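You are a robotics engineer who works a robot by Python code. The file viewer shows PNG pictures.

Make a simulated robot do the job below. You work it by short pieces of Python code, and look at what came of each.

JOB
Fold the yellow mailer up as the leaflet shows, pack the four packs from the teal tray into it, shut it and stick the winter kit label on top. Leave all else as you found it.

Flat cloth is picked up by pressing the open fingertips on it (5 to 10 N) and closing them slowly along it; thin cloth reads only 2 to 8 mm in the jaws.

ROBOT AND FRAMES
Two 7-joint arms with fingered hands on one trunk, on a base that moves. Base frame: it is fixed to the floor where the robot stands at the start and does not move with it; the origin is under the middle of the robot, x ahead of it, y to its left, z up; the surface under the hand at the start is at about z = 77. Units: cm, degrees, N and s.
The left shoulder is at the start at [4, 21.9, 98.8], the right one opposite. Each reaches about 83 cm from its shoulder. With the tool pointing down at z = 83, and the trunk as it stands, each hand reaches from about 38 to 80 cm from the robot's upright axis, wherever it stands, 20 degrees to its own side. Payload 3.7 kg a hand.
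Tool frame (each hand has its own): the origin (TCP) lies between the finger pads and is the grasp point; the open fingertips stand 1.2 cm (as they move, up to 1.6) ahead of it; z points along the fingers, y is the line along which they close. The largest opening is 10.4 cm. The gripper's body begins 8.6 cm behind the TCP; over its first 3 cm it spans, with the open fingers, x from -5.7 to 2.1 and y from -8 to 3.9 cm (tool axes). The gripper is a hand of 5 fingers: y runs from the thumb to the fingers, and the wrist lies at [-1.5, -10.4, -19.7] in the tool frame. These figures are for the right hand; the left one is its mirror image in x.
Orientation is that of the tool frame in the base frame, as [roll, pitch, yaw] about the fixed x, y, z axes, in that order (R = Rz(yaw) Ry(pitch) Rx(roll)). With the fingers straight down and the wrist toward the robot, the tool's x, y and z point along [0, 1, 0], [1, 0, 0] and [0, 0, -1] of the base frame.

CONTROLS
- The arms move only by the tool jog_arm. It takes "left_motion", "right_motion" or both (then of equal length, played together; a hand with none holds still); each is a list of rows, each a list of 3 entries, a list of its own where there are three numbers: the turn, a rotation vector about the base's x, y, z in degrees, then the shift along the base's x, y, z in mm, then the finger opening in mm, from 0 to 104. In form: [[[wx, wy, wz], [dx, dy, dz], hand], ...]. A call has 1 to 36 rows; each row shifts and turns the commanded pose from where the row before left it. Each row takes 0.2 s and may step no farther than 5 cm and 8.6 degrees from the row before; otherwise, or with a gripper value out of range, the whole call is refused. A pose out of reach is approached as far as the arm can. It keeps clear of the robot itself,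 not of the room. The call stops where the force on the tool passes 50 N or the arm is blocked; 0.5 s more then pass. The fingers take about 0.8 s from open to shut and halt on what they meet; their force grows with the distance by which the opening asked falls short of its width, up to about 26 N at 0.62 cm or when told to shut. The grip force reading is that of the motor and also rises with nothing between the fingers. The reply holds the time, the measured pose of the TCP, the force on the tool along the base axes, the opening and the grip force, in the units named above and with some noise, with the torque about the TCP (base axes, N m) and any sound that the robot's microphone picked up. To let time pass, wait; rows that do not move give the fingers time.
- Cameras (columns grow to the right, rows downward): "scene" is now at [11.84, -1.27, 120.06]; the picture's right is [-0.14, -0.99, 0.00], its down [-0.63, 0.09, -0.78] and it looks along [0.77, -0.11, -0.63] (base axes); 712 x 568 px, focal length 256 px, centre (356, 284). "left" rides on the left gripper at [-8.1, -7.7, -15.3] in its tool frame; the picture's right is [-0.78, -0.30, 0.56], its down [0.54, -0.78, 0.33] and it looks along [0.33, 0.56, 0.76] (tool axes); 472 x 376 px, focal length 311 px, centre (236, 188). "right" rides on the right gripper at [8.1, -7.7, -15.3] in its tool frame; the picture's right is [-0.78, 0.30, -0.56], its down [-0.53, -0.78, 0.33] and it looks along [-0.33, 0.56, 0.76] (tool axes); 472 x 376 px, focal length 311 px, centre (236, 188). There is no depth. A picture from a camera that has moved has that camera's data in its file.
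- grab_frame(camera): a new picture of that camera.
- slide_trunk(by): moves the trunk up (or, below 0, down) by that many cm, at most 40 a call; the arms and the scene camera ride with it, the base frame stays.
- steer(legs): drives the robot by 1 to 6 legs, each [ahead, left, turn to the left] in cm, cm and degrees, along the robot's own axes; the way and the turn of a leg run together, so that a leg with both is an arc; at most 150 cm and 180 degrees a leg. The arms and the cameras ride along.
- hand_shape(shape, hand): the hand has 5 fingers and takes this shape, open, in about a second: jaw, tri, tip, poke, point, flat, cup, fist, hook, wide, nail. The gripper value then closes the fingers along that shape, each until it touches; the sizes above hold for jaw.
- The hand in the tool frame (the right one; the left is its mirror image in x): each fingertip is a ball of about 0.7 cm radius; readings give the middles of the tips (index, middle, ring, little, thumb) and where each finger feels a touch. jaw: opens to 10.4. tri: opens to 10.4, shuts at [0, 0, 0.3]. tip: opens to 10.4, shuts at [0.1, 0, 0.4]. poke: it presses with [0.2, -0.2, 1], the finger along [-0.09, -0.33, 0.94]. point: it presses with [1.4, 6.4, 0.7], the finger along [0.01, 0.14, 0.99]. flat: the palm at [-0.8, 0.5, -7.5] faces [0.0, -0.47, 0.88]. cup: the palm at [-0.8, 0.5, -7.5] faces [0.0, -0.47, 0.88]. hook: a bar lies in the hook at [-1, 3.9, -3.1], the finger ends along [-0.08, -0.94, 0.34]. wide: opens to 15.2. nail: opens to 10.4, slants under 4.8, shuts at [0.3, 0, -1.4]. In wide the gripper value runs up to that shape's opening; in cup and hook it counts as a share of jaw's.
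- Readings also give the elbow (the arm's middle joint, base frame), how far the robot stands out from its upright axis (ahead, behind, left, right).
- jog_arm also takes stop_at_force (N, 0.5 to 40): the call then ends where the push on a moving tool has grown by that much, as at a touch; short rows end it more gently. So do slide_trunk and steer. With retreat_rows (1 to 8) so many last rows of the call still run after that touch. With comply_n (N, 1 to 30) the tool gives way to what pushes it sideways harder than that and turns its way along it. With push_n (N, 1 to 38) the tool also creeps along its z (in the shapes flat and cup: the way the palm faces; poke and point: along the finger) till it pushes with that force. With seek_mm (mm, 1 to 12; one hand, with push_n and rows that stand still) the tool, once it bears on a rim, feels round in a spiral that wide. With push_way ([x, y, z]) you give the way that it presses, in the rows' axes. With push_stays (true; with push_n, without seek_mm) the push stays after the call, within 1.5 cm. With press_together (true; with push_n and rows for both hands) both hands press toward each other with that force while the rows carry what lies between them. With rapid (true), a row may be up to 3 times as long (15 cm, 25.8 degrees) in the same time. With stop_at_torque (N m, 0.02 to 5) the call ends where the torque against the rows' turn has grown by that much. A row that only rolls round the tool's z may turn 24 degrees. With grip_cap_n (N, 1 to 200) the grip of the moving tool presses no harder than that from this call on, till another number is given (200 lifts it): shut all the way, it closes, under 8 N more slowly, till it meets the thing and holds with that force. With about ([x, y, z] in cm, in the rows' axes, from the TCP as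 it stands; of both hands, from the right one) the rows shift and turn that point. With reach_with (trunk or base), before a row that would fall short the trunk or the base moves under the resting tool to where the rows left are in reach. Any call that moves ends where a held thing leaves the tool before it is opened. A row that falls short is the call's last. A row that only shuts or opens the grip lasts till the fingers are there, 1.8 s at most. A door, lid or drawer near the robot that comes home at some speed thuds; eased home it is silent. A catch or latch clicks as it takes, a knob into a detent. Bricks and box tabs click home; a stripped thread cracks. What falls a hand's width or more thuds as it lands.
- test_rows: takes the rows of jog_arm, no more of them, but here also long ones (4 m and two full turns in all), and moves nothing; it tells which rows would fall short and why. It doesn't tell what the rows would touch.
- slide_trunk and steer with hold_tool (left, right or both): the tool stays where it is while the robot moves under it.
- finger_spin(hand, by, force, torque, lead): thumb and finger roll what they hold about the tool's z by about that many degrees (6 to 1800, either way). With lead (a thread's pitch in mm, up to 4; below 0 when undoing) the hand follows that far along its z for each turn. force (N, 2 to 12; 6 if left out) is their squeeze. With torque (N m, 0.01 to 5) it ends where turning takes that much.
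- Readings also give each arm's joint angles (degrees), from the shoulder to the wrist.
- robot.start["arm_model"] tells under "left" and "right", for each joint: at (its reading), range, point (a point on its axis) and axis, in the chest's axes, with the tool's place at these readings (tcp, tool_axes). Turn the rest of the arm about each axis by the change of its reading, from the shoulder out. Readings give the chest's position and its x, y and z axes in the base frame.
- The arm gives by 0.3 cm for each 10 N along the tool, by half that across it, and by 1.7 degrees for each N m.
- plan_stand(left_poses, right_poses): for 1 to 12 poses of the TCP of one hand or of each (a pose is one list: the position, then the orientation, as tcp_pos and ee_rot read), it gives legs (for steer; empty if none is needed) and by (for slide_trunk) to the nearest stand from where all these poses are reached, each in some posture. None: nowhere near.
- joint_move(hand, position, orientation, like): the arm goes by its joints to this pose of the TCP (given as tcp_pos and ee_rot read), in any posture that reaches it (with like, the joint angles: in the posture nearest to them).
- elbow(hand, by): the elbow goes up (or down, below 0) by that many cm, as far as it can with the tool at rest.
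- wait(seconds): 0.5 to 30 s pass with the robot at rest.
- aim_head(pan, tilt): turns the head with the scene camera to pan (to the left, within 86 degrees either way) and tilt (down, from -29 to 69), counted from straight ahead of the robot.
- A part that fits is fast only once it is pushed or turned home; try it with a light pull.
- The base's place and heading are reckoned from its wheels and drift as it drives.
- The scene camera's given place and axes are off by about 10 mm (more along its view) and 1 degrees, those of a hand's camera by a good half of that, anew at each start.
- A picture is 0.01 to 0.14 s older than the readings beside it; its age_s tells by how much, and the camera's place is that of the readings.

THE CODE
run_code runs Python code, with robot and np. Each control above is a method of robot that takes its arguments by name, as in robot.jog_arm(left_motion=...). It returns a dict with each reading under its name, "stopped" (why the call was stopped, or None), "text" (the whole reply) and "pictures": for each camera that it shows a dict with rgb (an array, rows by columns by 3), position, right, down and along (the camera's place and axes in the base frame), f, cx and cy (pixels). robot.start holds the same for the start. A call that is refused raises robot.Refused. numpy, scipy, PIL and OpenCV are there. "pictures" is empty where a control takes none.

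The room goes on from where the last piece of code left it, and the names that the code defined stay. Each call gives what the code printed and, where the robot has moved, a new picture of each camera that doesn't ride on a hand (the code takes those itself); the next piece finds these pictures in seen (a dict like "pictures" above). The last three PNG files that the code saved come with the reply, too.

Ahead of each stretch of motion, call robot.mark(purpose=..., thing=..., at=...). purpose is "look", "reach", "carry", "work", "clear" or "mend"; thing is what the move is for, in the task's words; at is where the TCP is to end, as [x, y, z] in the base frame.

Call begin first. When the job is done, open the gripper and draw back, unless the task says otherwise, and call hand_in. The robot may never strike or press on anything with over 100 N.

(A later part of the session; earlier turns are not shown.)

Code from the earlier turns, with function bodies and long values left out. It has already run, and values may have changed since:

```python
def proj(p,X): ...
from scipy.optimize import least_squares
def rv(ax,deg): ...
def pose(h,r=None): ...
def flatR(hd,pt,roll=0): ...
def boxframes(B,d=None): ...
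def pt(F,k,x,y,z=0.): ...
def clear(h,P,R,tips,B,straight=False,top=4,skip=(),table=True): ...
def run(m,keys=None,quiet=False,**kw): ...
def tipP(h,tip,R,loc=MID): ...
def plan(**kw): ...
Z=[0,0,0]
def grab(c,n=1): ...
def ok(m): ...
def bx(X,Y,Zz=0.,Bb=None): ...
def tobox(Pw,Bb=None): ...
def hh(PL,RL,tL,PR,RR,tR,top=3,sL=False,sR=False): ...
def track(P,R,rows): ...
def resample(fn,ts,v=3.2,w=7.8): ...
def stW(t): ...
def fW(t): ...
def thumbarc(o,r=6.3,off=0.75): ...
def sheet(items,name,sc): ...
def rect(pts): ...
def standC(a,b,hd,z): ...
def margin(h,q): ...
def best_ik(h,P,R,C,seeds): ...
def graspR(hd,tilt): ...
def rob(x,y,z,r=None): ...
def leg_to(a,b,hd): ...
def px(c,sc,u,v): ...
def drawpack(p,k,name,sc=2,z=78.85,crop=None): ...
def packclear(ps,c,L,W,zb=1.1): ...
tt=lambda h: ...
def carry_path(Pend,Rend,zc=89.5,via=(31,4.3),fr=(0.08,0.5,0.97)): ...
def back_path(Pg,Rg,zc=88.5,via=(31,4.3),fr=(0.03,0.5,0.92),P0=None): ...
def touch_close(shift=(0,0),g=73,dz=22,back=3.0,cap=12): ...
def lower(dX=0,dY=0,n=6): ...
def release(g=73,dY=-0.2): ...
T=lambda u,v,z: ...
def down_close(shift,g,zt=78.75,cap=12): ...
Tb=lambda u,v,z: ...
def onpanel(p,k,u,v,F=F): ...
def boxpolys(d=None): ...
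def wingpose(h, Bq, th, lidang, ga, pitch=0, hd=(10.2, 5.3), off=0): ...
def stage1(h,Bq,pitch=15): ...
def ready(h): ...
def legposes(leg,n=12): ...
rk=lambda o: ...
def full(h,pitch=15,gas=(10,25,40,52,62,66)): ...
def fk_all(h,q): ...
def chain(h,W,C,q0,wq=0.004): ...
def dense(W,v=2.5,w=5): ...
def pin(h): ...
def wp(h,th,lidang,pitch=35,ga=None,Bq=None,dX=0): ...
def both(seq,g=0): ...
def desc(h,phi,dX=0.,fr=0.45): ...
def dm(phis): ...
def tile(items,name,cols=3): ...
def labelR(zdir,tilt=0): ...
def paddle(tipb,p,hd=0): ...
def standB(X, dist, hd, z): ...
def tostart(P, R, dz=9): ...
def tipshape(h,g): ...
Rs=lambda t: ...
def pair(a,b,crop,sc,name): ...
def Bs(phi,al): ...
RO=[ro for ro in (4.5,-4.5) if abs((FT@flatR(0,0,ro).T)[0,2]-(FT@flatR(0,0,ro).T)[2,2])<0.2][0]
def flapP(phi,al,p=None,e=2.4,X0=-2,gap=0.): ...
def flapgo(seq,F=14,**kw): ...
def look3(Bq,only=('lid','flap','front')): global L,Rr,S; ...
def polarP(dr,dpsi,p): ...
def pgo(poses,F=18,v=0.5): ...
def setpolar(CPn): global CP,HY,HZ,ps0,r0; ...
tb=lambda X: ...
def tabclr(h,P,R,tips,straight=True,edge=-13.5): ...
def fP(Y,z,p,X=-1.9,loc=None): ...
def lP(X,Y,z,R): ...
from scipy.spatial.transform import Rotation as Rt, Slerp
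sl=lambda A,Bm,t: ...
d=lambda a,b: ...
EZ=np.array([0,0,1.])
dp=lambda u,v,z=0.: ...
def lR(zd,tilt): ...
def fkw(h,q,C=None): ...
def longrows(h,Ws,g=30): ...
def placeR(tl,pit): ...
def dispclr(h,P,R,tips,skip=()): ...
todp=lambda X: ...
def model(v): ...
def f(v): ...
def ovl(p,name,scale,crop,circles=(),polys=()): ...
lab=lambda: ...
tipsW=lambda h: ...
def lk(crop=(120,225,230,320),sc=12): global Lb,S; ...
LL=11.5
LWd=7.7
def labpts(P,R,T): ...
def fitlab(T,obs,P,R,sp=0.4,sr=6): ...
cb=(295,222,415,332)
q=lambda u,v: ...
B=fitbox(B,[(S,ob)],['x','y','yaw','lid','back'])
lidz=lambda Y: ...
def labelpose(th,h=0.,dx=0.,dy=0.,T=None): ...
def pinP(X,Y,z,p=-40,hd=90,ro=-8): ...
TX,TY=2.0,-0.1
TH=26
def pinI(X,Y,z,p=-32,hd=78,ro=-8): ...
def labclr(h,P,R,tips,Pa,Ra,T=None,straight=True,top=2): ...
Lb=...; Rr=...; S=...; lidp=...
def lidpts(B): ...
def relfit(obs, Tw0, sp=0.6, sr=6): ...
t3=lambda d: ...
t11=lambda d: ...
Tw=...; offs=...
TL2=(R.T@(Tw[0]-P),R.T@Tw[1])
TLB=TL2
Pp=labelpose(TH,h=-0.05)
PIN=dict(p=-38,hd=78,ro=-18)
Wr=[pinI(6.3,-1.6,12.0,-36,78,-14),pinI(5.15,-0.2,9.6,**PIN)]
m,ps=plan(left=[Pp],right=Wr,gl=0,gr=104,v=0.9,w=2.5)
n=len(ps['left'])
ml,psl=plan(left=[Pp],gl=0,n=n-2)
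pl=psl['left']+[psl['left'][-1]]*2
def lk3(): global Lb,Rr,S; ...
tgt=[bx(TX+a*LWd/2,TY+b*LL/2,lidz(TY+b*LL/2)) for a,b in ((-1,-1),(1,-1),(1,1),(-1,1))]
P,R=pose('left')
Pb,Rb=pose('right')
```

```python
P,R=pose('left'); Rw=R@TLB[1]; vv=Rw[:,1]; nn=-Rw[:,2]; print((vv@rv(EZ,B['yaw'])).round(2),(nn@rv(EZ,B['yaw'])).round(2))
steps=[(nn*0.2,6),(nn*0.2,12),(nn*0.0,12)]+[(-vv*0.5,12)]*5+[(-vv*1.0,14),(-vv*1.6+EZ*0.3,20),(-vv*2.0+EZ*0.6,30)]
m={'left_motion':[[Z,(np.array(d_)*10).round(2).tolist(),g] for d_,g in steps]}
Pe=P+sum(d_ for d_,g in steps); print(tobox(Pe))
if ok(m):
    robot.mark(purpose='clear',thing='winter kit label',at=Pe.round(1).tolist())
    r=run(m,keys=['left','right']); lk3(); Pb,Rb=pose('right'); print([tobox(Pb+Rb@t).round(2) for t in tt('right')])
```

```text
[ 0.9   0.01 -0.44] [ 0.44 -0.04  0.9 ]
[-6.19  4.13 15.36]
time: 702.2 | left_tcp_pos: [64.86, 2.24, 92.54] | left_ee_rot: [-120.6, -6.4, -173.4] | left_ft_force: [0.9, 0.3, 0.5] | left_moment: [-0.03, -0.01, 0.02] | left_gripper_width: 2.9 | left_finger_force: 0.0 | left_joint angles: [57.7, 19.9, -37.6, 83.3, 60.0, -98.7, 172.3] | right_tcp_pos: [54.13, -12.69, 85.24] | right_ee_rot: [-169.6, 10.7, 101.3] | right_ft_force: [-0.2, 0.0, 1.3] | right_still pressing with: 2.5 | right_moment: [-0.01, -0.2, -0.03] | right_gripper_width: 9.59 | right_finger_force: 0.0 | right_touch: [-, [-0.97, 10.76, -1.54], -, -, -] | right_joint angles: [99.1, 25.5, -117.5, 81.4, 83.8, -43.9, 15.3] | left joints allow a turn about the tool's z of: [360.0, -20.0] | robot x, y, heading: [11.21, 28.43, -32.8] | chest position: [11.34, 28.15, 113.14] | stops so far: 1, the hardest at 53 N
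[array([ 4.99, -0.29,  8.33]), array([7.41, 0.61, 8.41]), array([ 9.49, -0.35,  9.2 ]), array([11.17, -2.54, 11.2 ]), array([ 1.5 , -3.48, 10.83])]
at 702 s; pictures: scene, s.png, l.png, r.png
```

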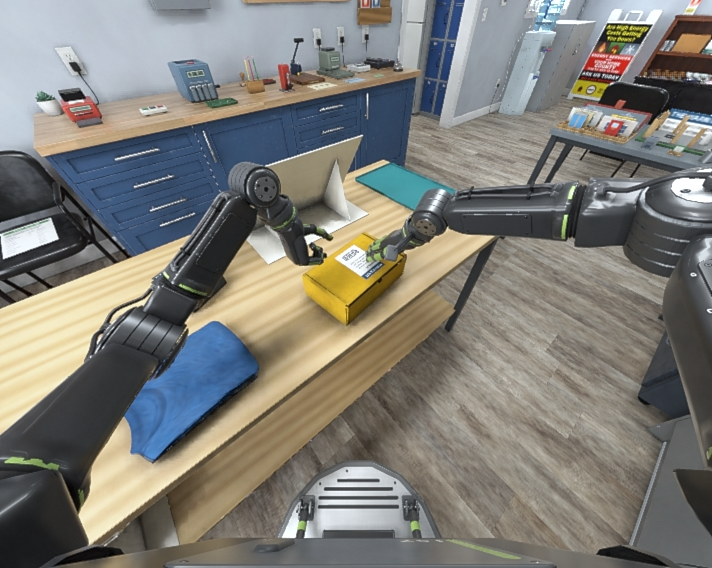

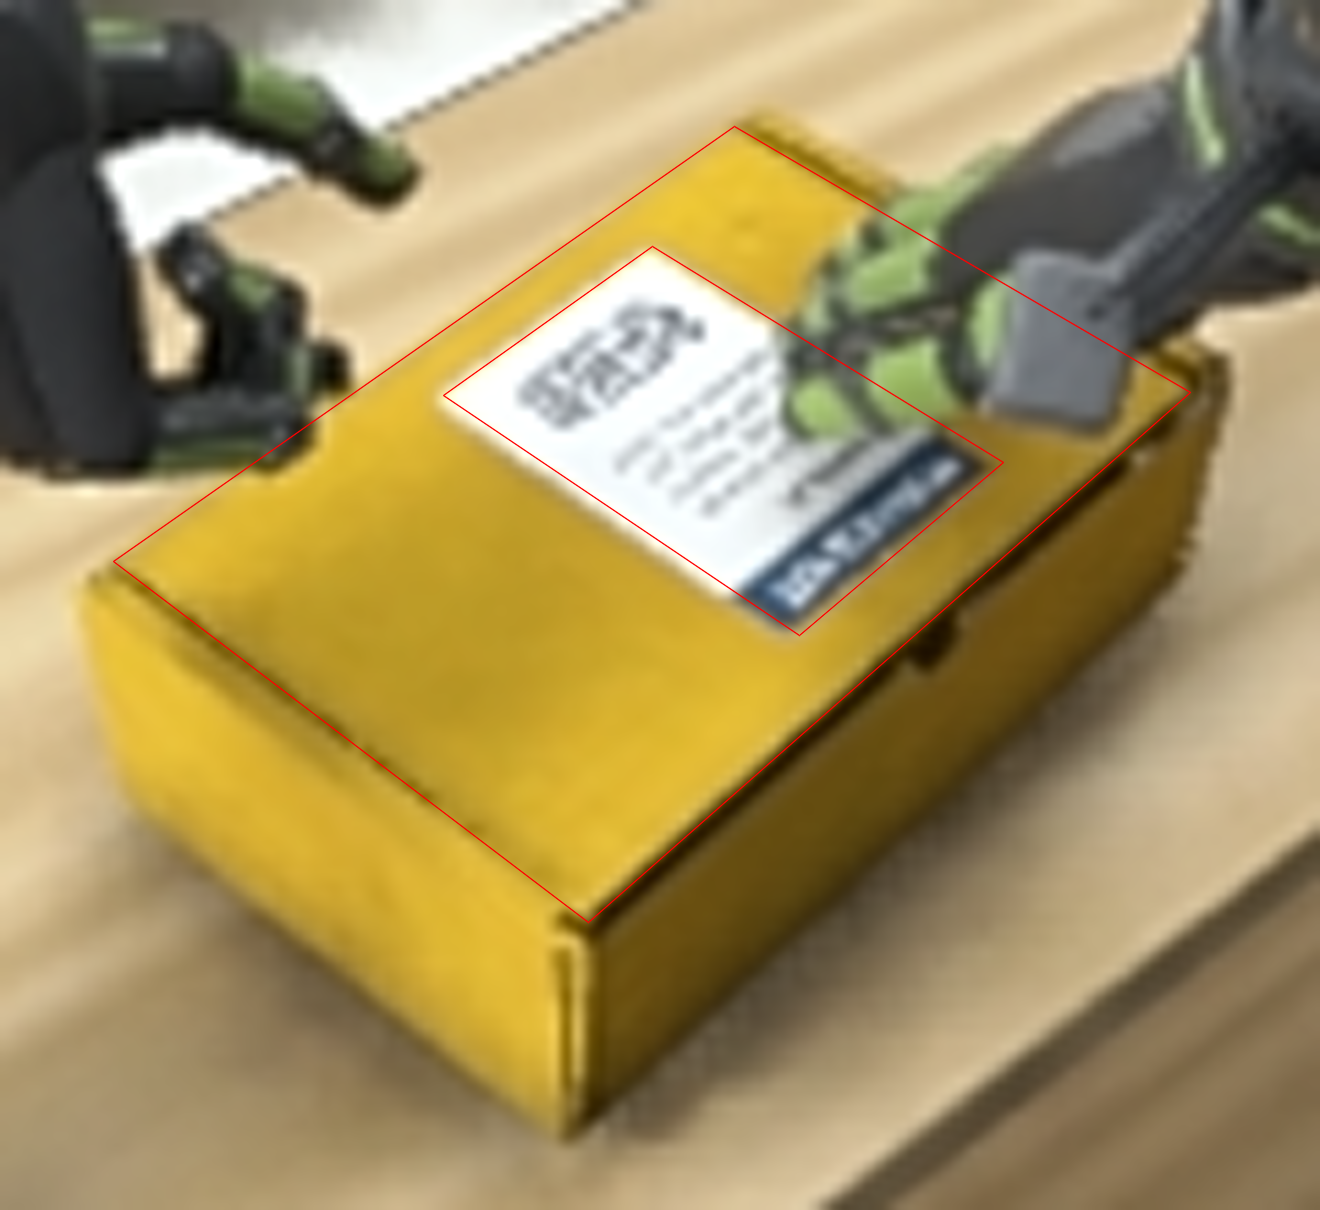

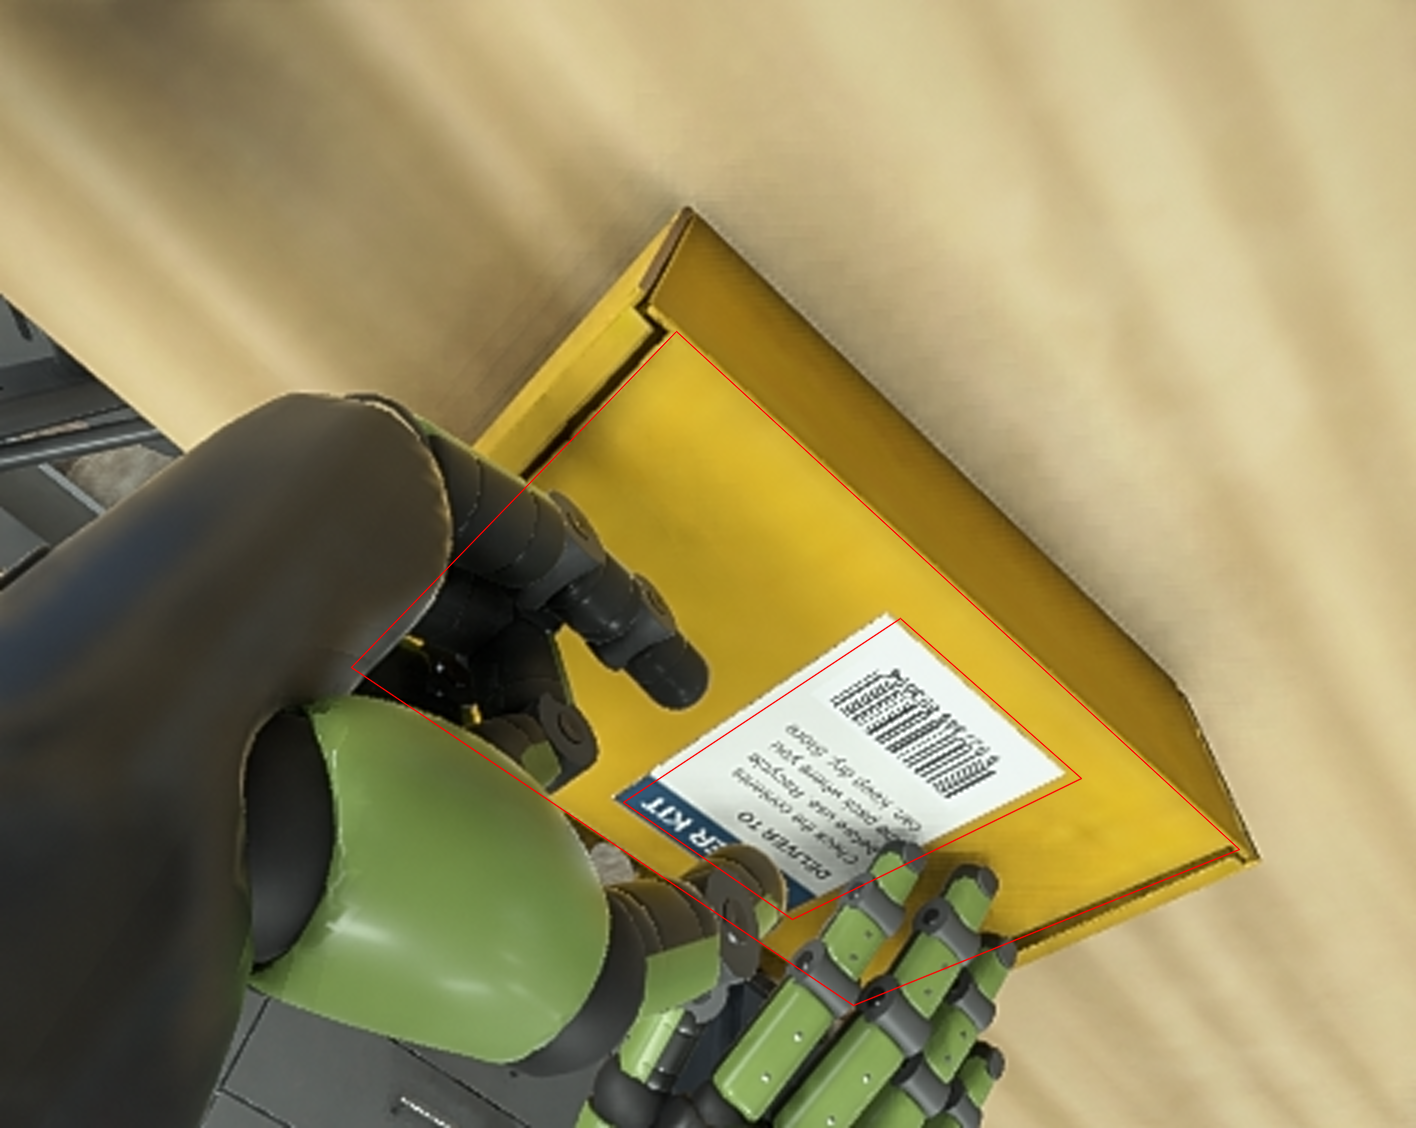

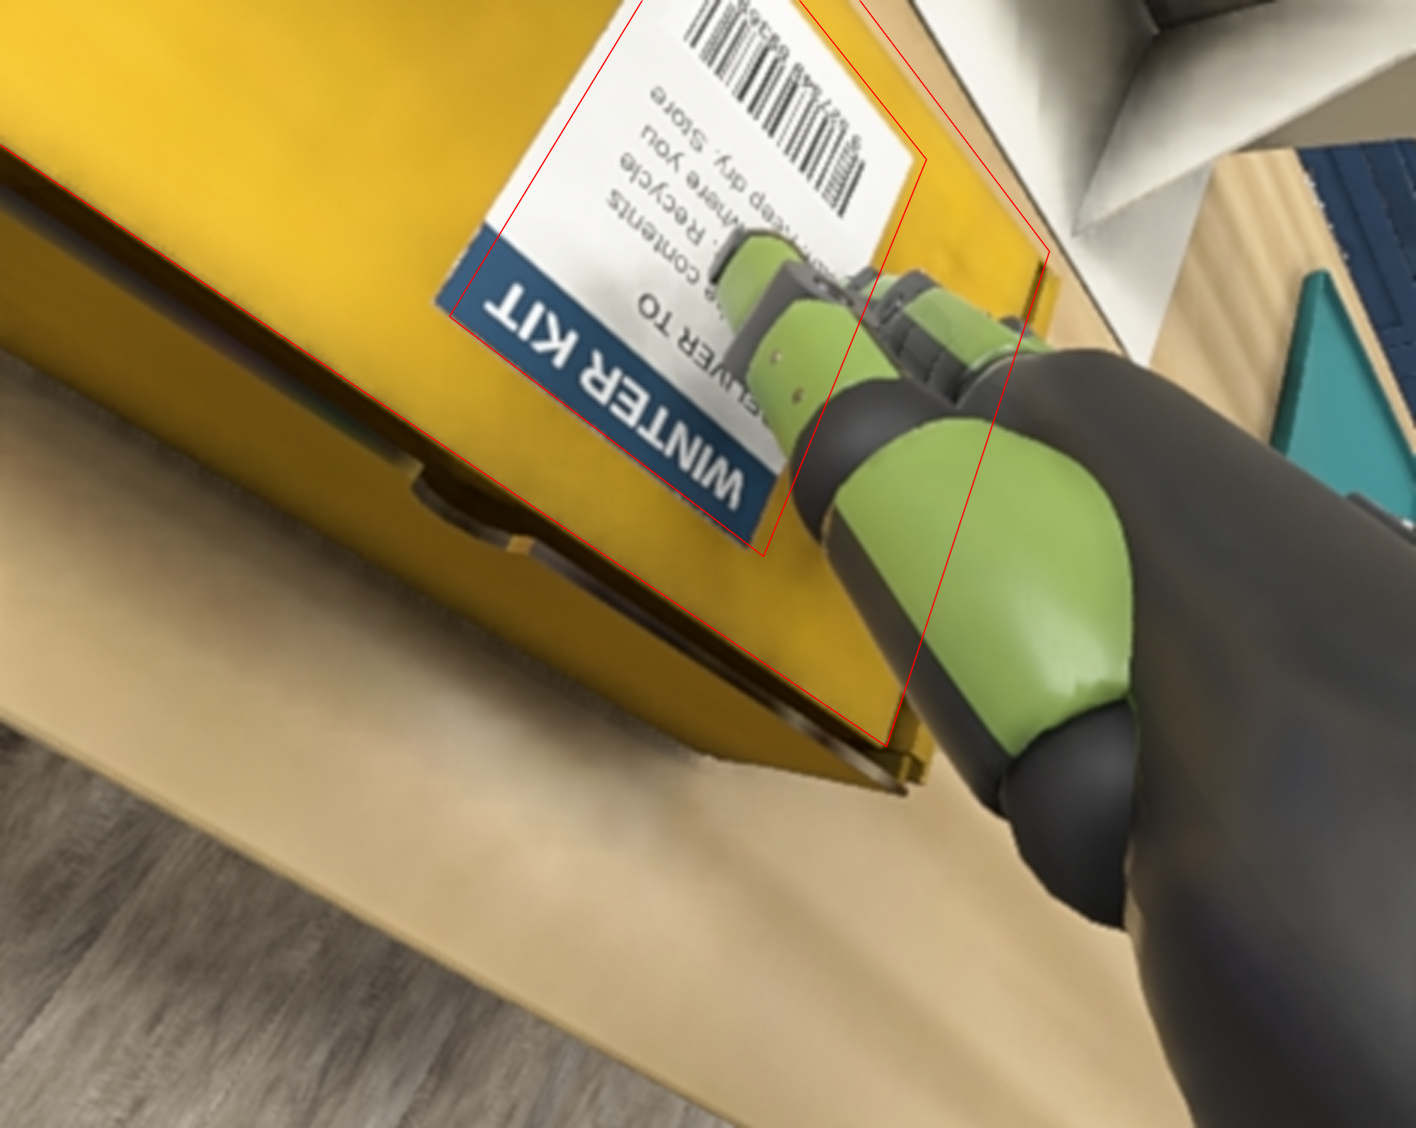

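```python
Pb,Rb=pose('right'); FTn=np.array([[1.27,9.71,-2.48],[-1.08,10.71,-2.01],[-3.34,9.8,-2.38],[-5.5,7.47,-3.6],[3.99,5.56,-4.64]])
def pressP(X,Y,h,p=-26,hd=80,ro=0): return tipP('right',bx(X,Y,lidz(Y)+0.6+h),flatR(B['yaw']+hd,p,RO+ro),FTn[1])
for ro in (-8,-4,0,4):
    P_,R_=pressP(1.9,0.4,0,ro=ro); print(ro,[(lambda a:(round(a[0],1),round(a[1],1),round(a[2]-lidz(a[1])-0.6,2)))(tobox(P_+R_@t).tolist()) for t in FTn])
RO2=-3
W=[(Pb+EZ*0.9,Rb),pressP(3.6,0.5,1.3,-30,79,-8),pressP(1.9,0.4,0.15,ro=RO2)]
m,ps=plan(right=W,gr=104,v=1.4,w=4); P,R=pose('left')
print([clear('right',*b,FTn,B,True,1,table=False)[0] for b in ps['right']],hh(P,R,tt('left'),*pressP(1.9,4,0,ro=RO2),FTn,1,False,True))
if ok(m):
    robot.mark(purpose='work',thing='winter kit label',at=W[-1][0].round(1).tolist())
    r=run(m,quiet=True)
    r=run({'right_motion':[[Z,Z,104]]*11},push_n=14,push_way=[0,0,-1]); lk3(); Pb,Rb=pose('right'); print([tobox(Pb+Rb@t).round(2) for t in tt('right')])
```

```text
-8 [(-0.6, -0.3, 0.33), (1.9, 0.4, 0.0), (4.0, -0.8, 0.52), (5.7, -3.5, 1.89), (-4.0, -4.0, 2.36)]
-4 [(-0.6, -0.2, 0.48), (1.9, 0.4, 0.0), (4.0, -0.9, 0.38), (5.7, -3.6, 1.62), (-4.0, -3.9, 2.67)]
0 [(-0.6, -0.1, 0.62), (1.9, 0.4, 0.0), (3.9, -1.0, 0.24), (5.6, -3.8, 1.34), (-4.0, -3.7, 2.98)]
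4 [(-0.5, -0.0, 0.77), (1.9, 0.4, 0.0), (3.9, -1.0, 0.1), (5.6, -3.9, 1.08), (-3.9, -3.6, 3.29)]
[(0.8, 'lid', 'midtip'), (1.1, 'lid', 'midtip'), (1.2, 'lid', 'midtip'), (1.3, 'lid', 'midtip'), (1.3, 'lid', 'midtip'), (0.8, 'lid', 'midtip'), (0.1, 'lid', 'midtip')] [(4.0, 'idxtip', 'thtip')]
time: 707.0 | right_tcp_pos: [53.11, -6.02, 82.21] | right_ee_rot: [174.9, -1.0, 94.9] | right_ft_force: [-4.1, -0.8, 12.9] | right_mean force: [-3.3, -0.44, 9.12] | right_moment: [-0.08, -1.6, -0.05] | right_gripper_width: 0.0 | right_finger_force: 0.1 | right_touch: [[1.22, 9.66, -1.8], [-1.13, 10.76, -1.81], [-3.25, 9.7, -1.88], -, -] | right_joint angles: [90.6, 33.3, -113.8, 96.2, 55.9, -31.1, 47.9] | right joints allow a turn about the tool's z of: [170.0, -10.0] | robot x, y, heading: [11.21, 28.43, -32.8] | chest position: [11.09, 28.27, 113.07] | stops so far: 1, the hardest at 53 N
[array([-0.57, -0.04,  8.17]), array([2.05, 0.72, 8.05]), array([ 3.98, -0.64,  8.17]), array([ 5.69, -3.41,  9.14]), array([-3.97, -3.6 , 10.25])]
at 707 s; pictures: scene, s.png, l.png, r.png
```

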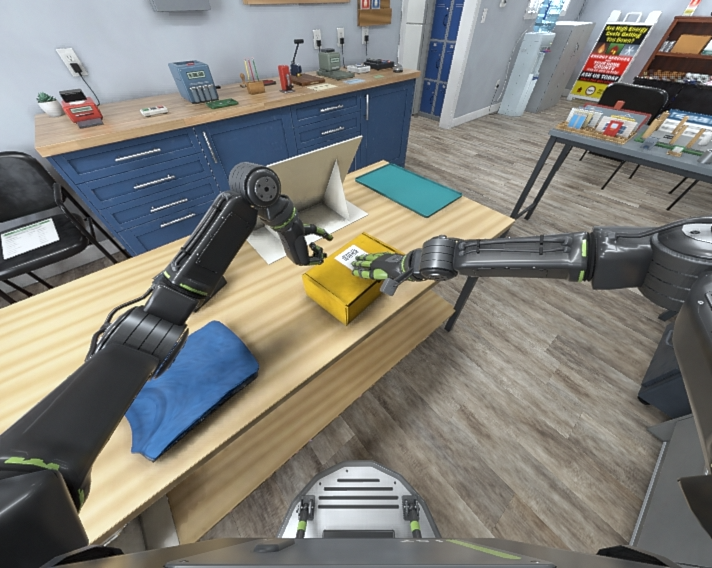

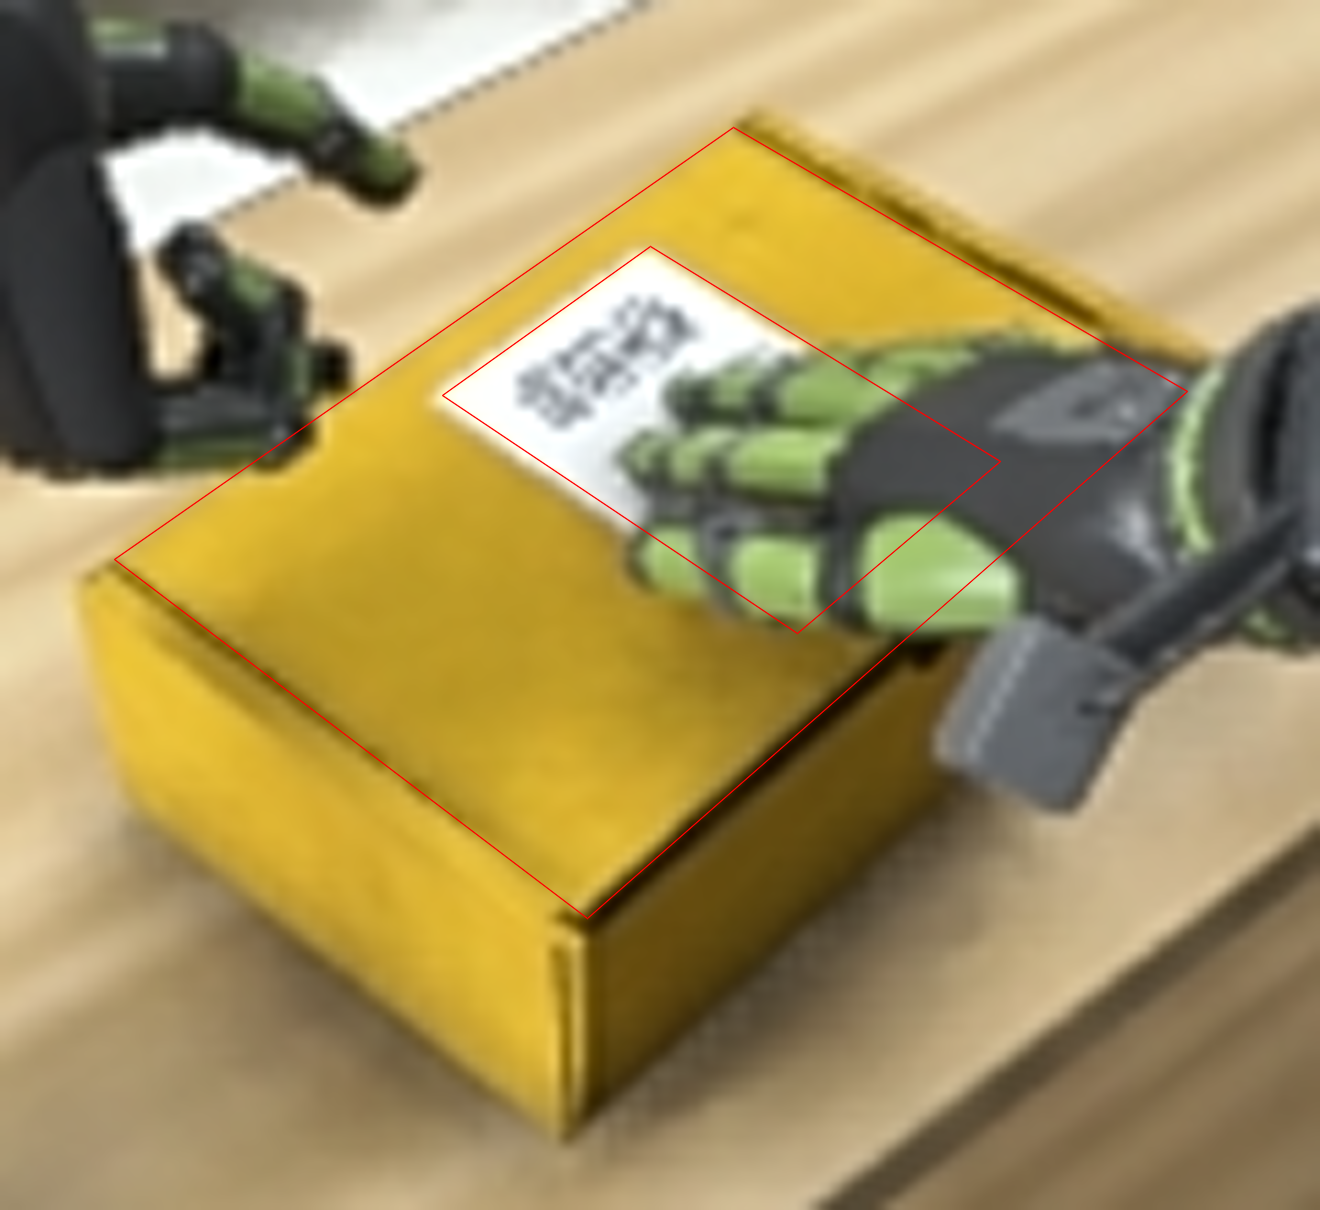

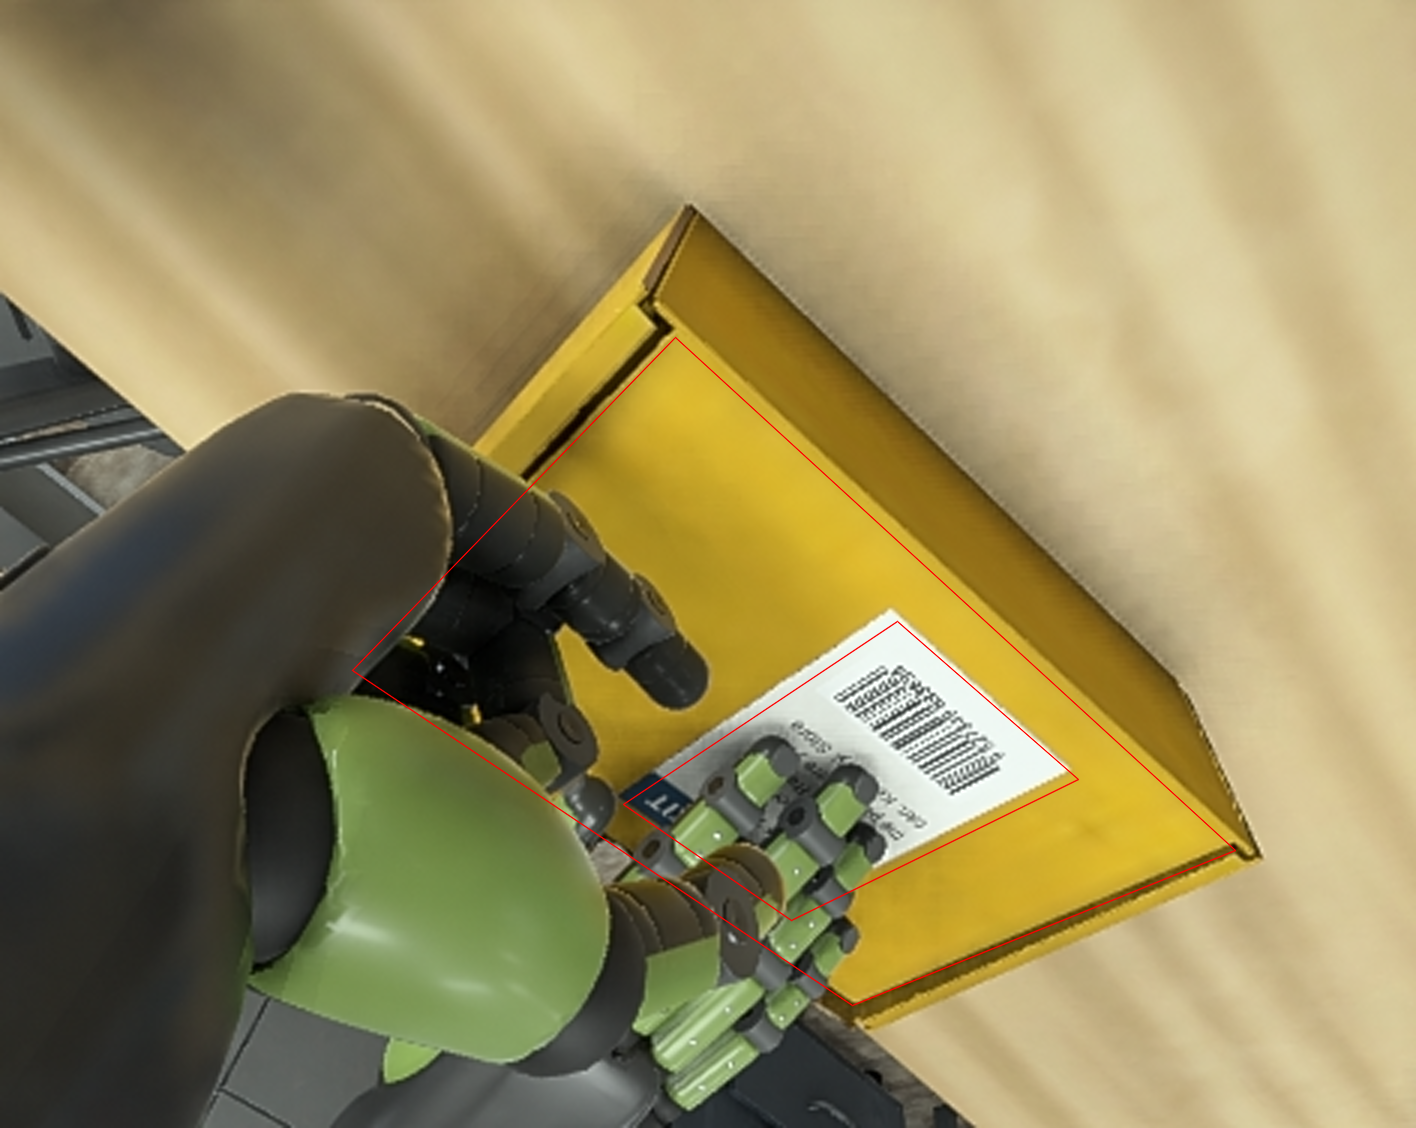

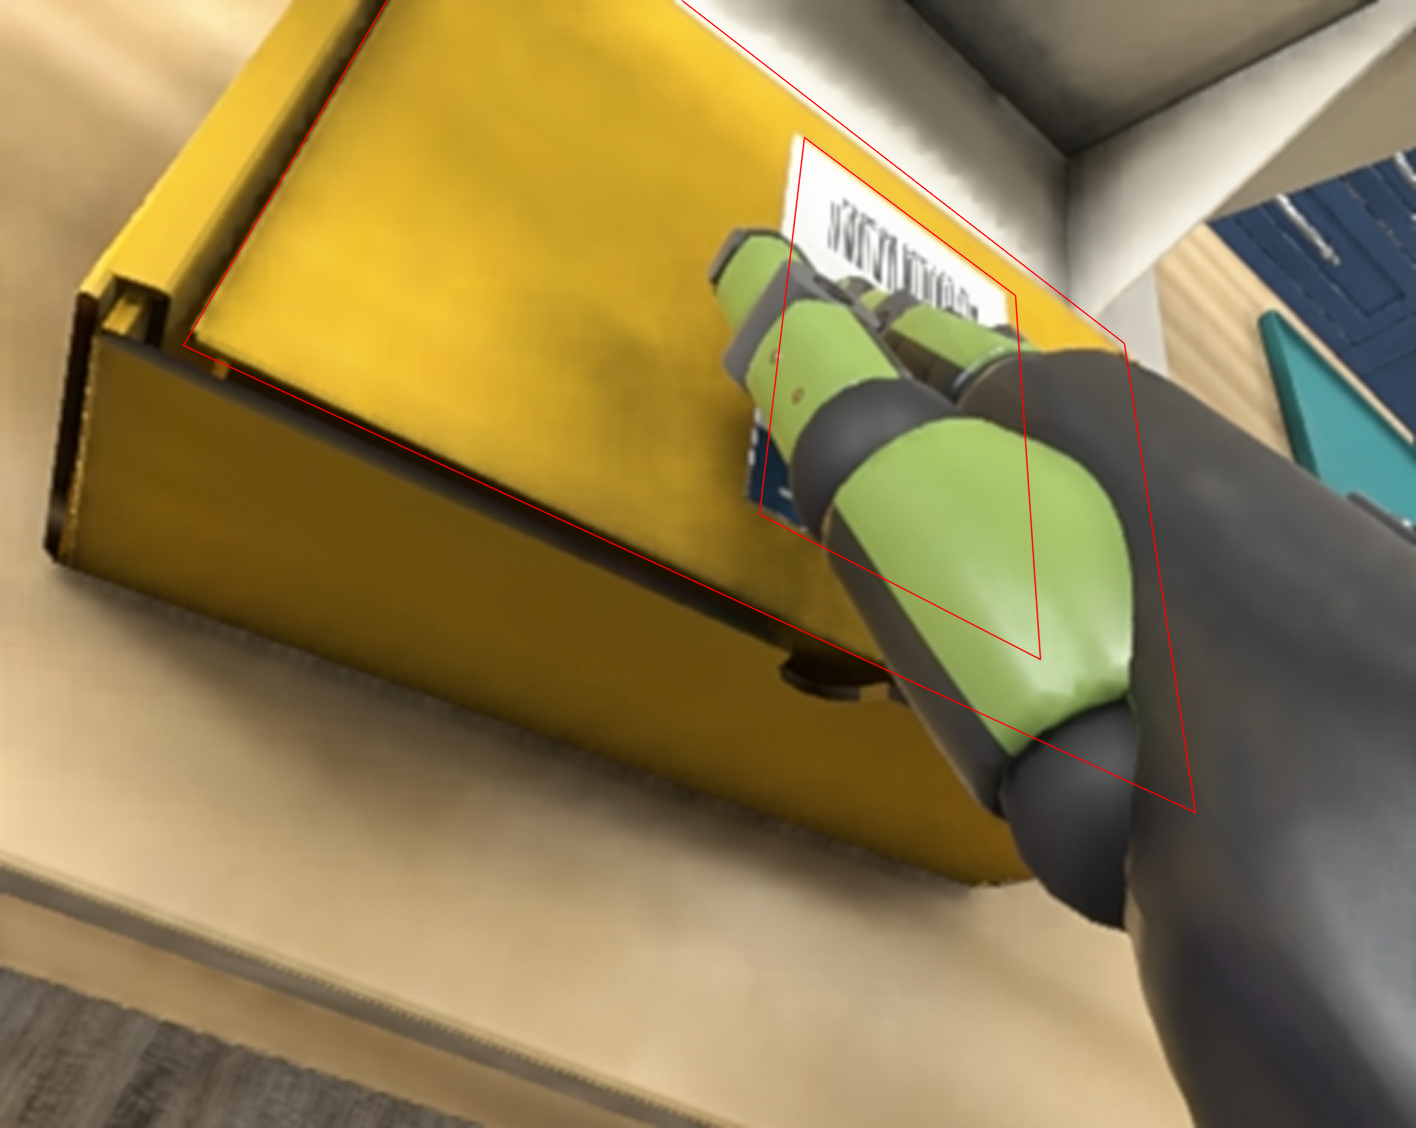

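```python
def pressat(X,Y,via,Fz=12,rows=7):
    Pb,Rb=pose('right'); W=[(Pb+EZ*1.5,Rb),pressP(X,via,1.0,ro=RO2),pressP(X,Y,-0.1,ro=RO2)]
    m,ps=plan(right=W,gr=104,v=1.5,w=4)
    if not ok(m): return
    robot.mark(purpose='work',thing='winter kit label',at=W[-1][0].round(1).tolist())
    run(m,quiet=True); r=run({'right_motion':[[Z,Z,104]]*rows},push_n=Fz,push_way=[0,0,-1])
    Pb,Rb=pose('right'); print([tobox(Pb+Rb@t).round(2) for t in tt('right')[:3]]); return r
r=pressat(1.9,4.2,3.0,13,8)
r=pressat(1.9,-3.4,-2.0,13,8); lk3(); Lb0,Rr0,S0_=Lb,Rr,S
```

```text
time: 710.5 | right_tcp_pos: [56.25, -5.0, 82.86] | right_ee_rot: [178.1, -1.7, 94.4] | right_ft_force: [-2.8, -1.6, 12.6] | right_mean force: [-4.04, -0.73, 11.44] | right_moment: [-0.04, -1.39, -0.04] | right_gripper_width: 9.59 | right_finger_force: 0.1 | right_touch: [-, [-1.09, 10.71, -1.69], -, -, -] | right_joint angles: [92.2, 25.9, -113.7, 87.3, 68.8, -32.7, 40.1] | right joints allow a turn about the tool's z of: [130.0, 0.0] | robot x, y, heading: [11.21, 28.43, -32.8] | chest position: [11.1, 28.26, 113.07] | stops so far: 1, the hardest at 53 N
[array([-0.6 ,  3.4 ,  8.31]), array([1.89, 4.12, 8.02]), array([3.8 , 2.77, 8.28])]
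time: 714.5 | right_tcp_pos: [49.22, -6.99, 82.57] | right_ee_rot: [177.6, -1.3, 95.0] | right_ft_force: [1.9, 2.6, 14.9] | right_mean force: [1.47, 1.44, 12.14] | right_moment: [-0.05, -1.46, 0.2] | right_gripper_width: 0.0 | right_finger_force: 0.1 | right_touch: [[1.12, 9.4, -1.59], [-1.14, 10.69, -1.61], [-3.28, 9.56, -1.7], -, -] | right_joint angles: [93.9, 39.0, -115.5, 103.1, 59.4, -33.2, 45.3] | right joints allow a turn about the tool's z of: [160.0, -10.0] | robot x, y, heading: [11.22, 28.43, -32.8] | chest position: [11.08, 28.25, 112.64] | stops so far: 1, the hardest at 53 N
[array([-0.5 , -4.06,  7.9 ]), array([ 1.83, -3.21,  7.86]), array([ 3.76, -4.64,  7.92])]
at 714 s; pictures: scene, s.png, l.png, r.png
```

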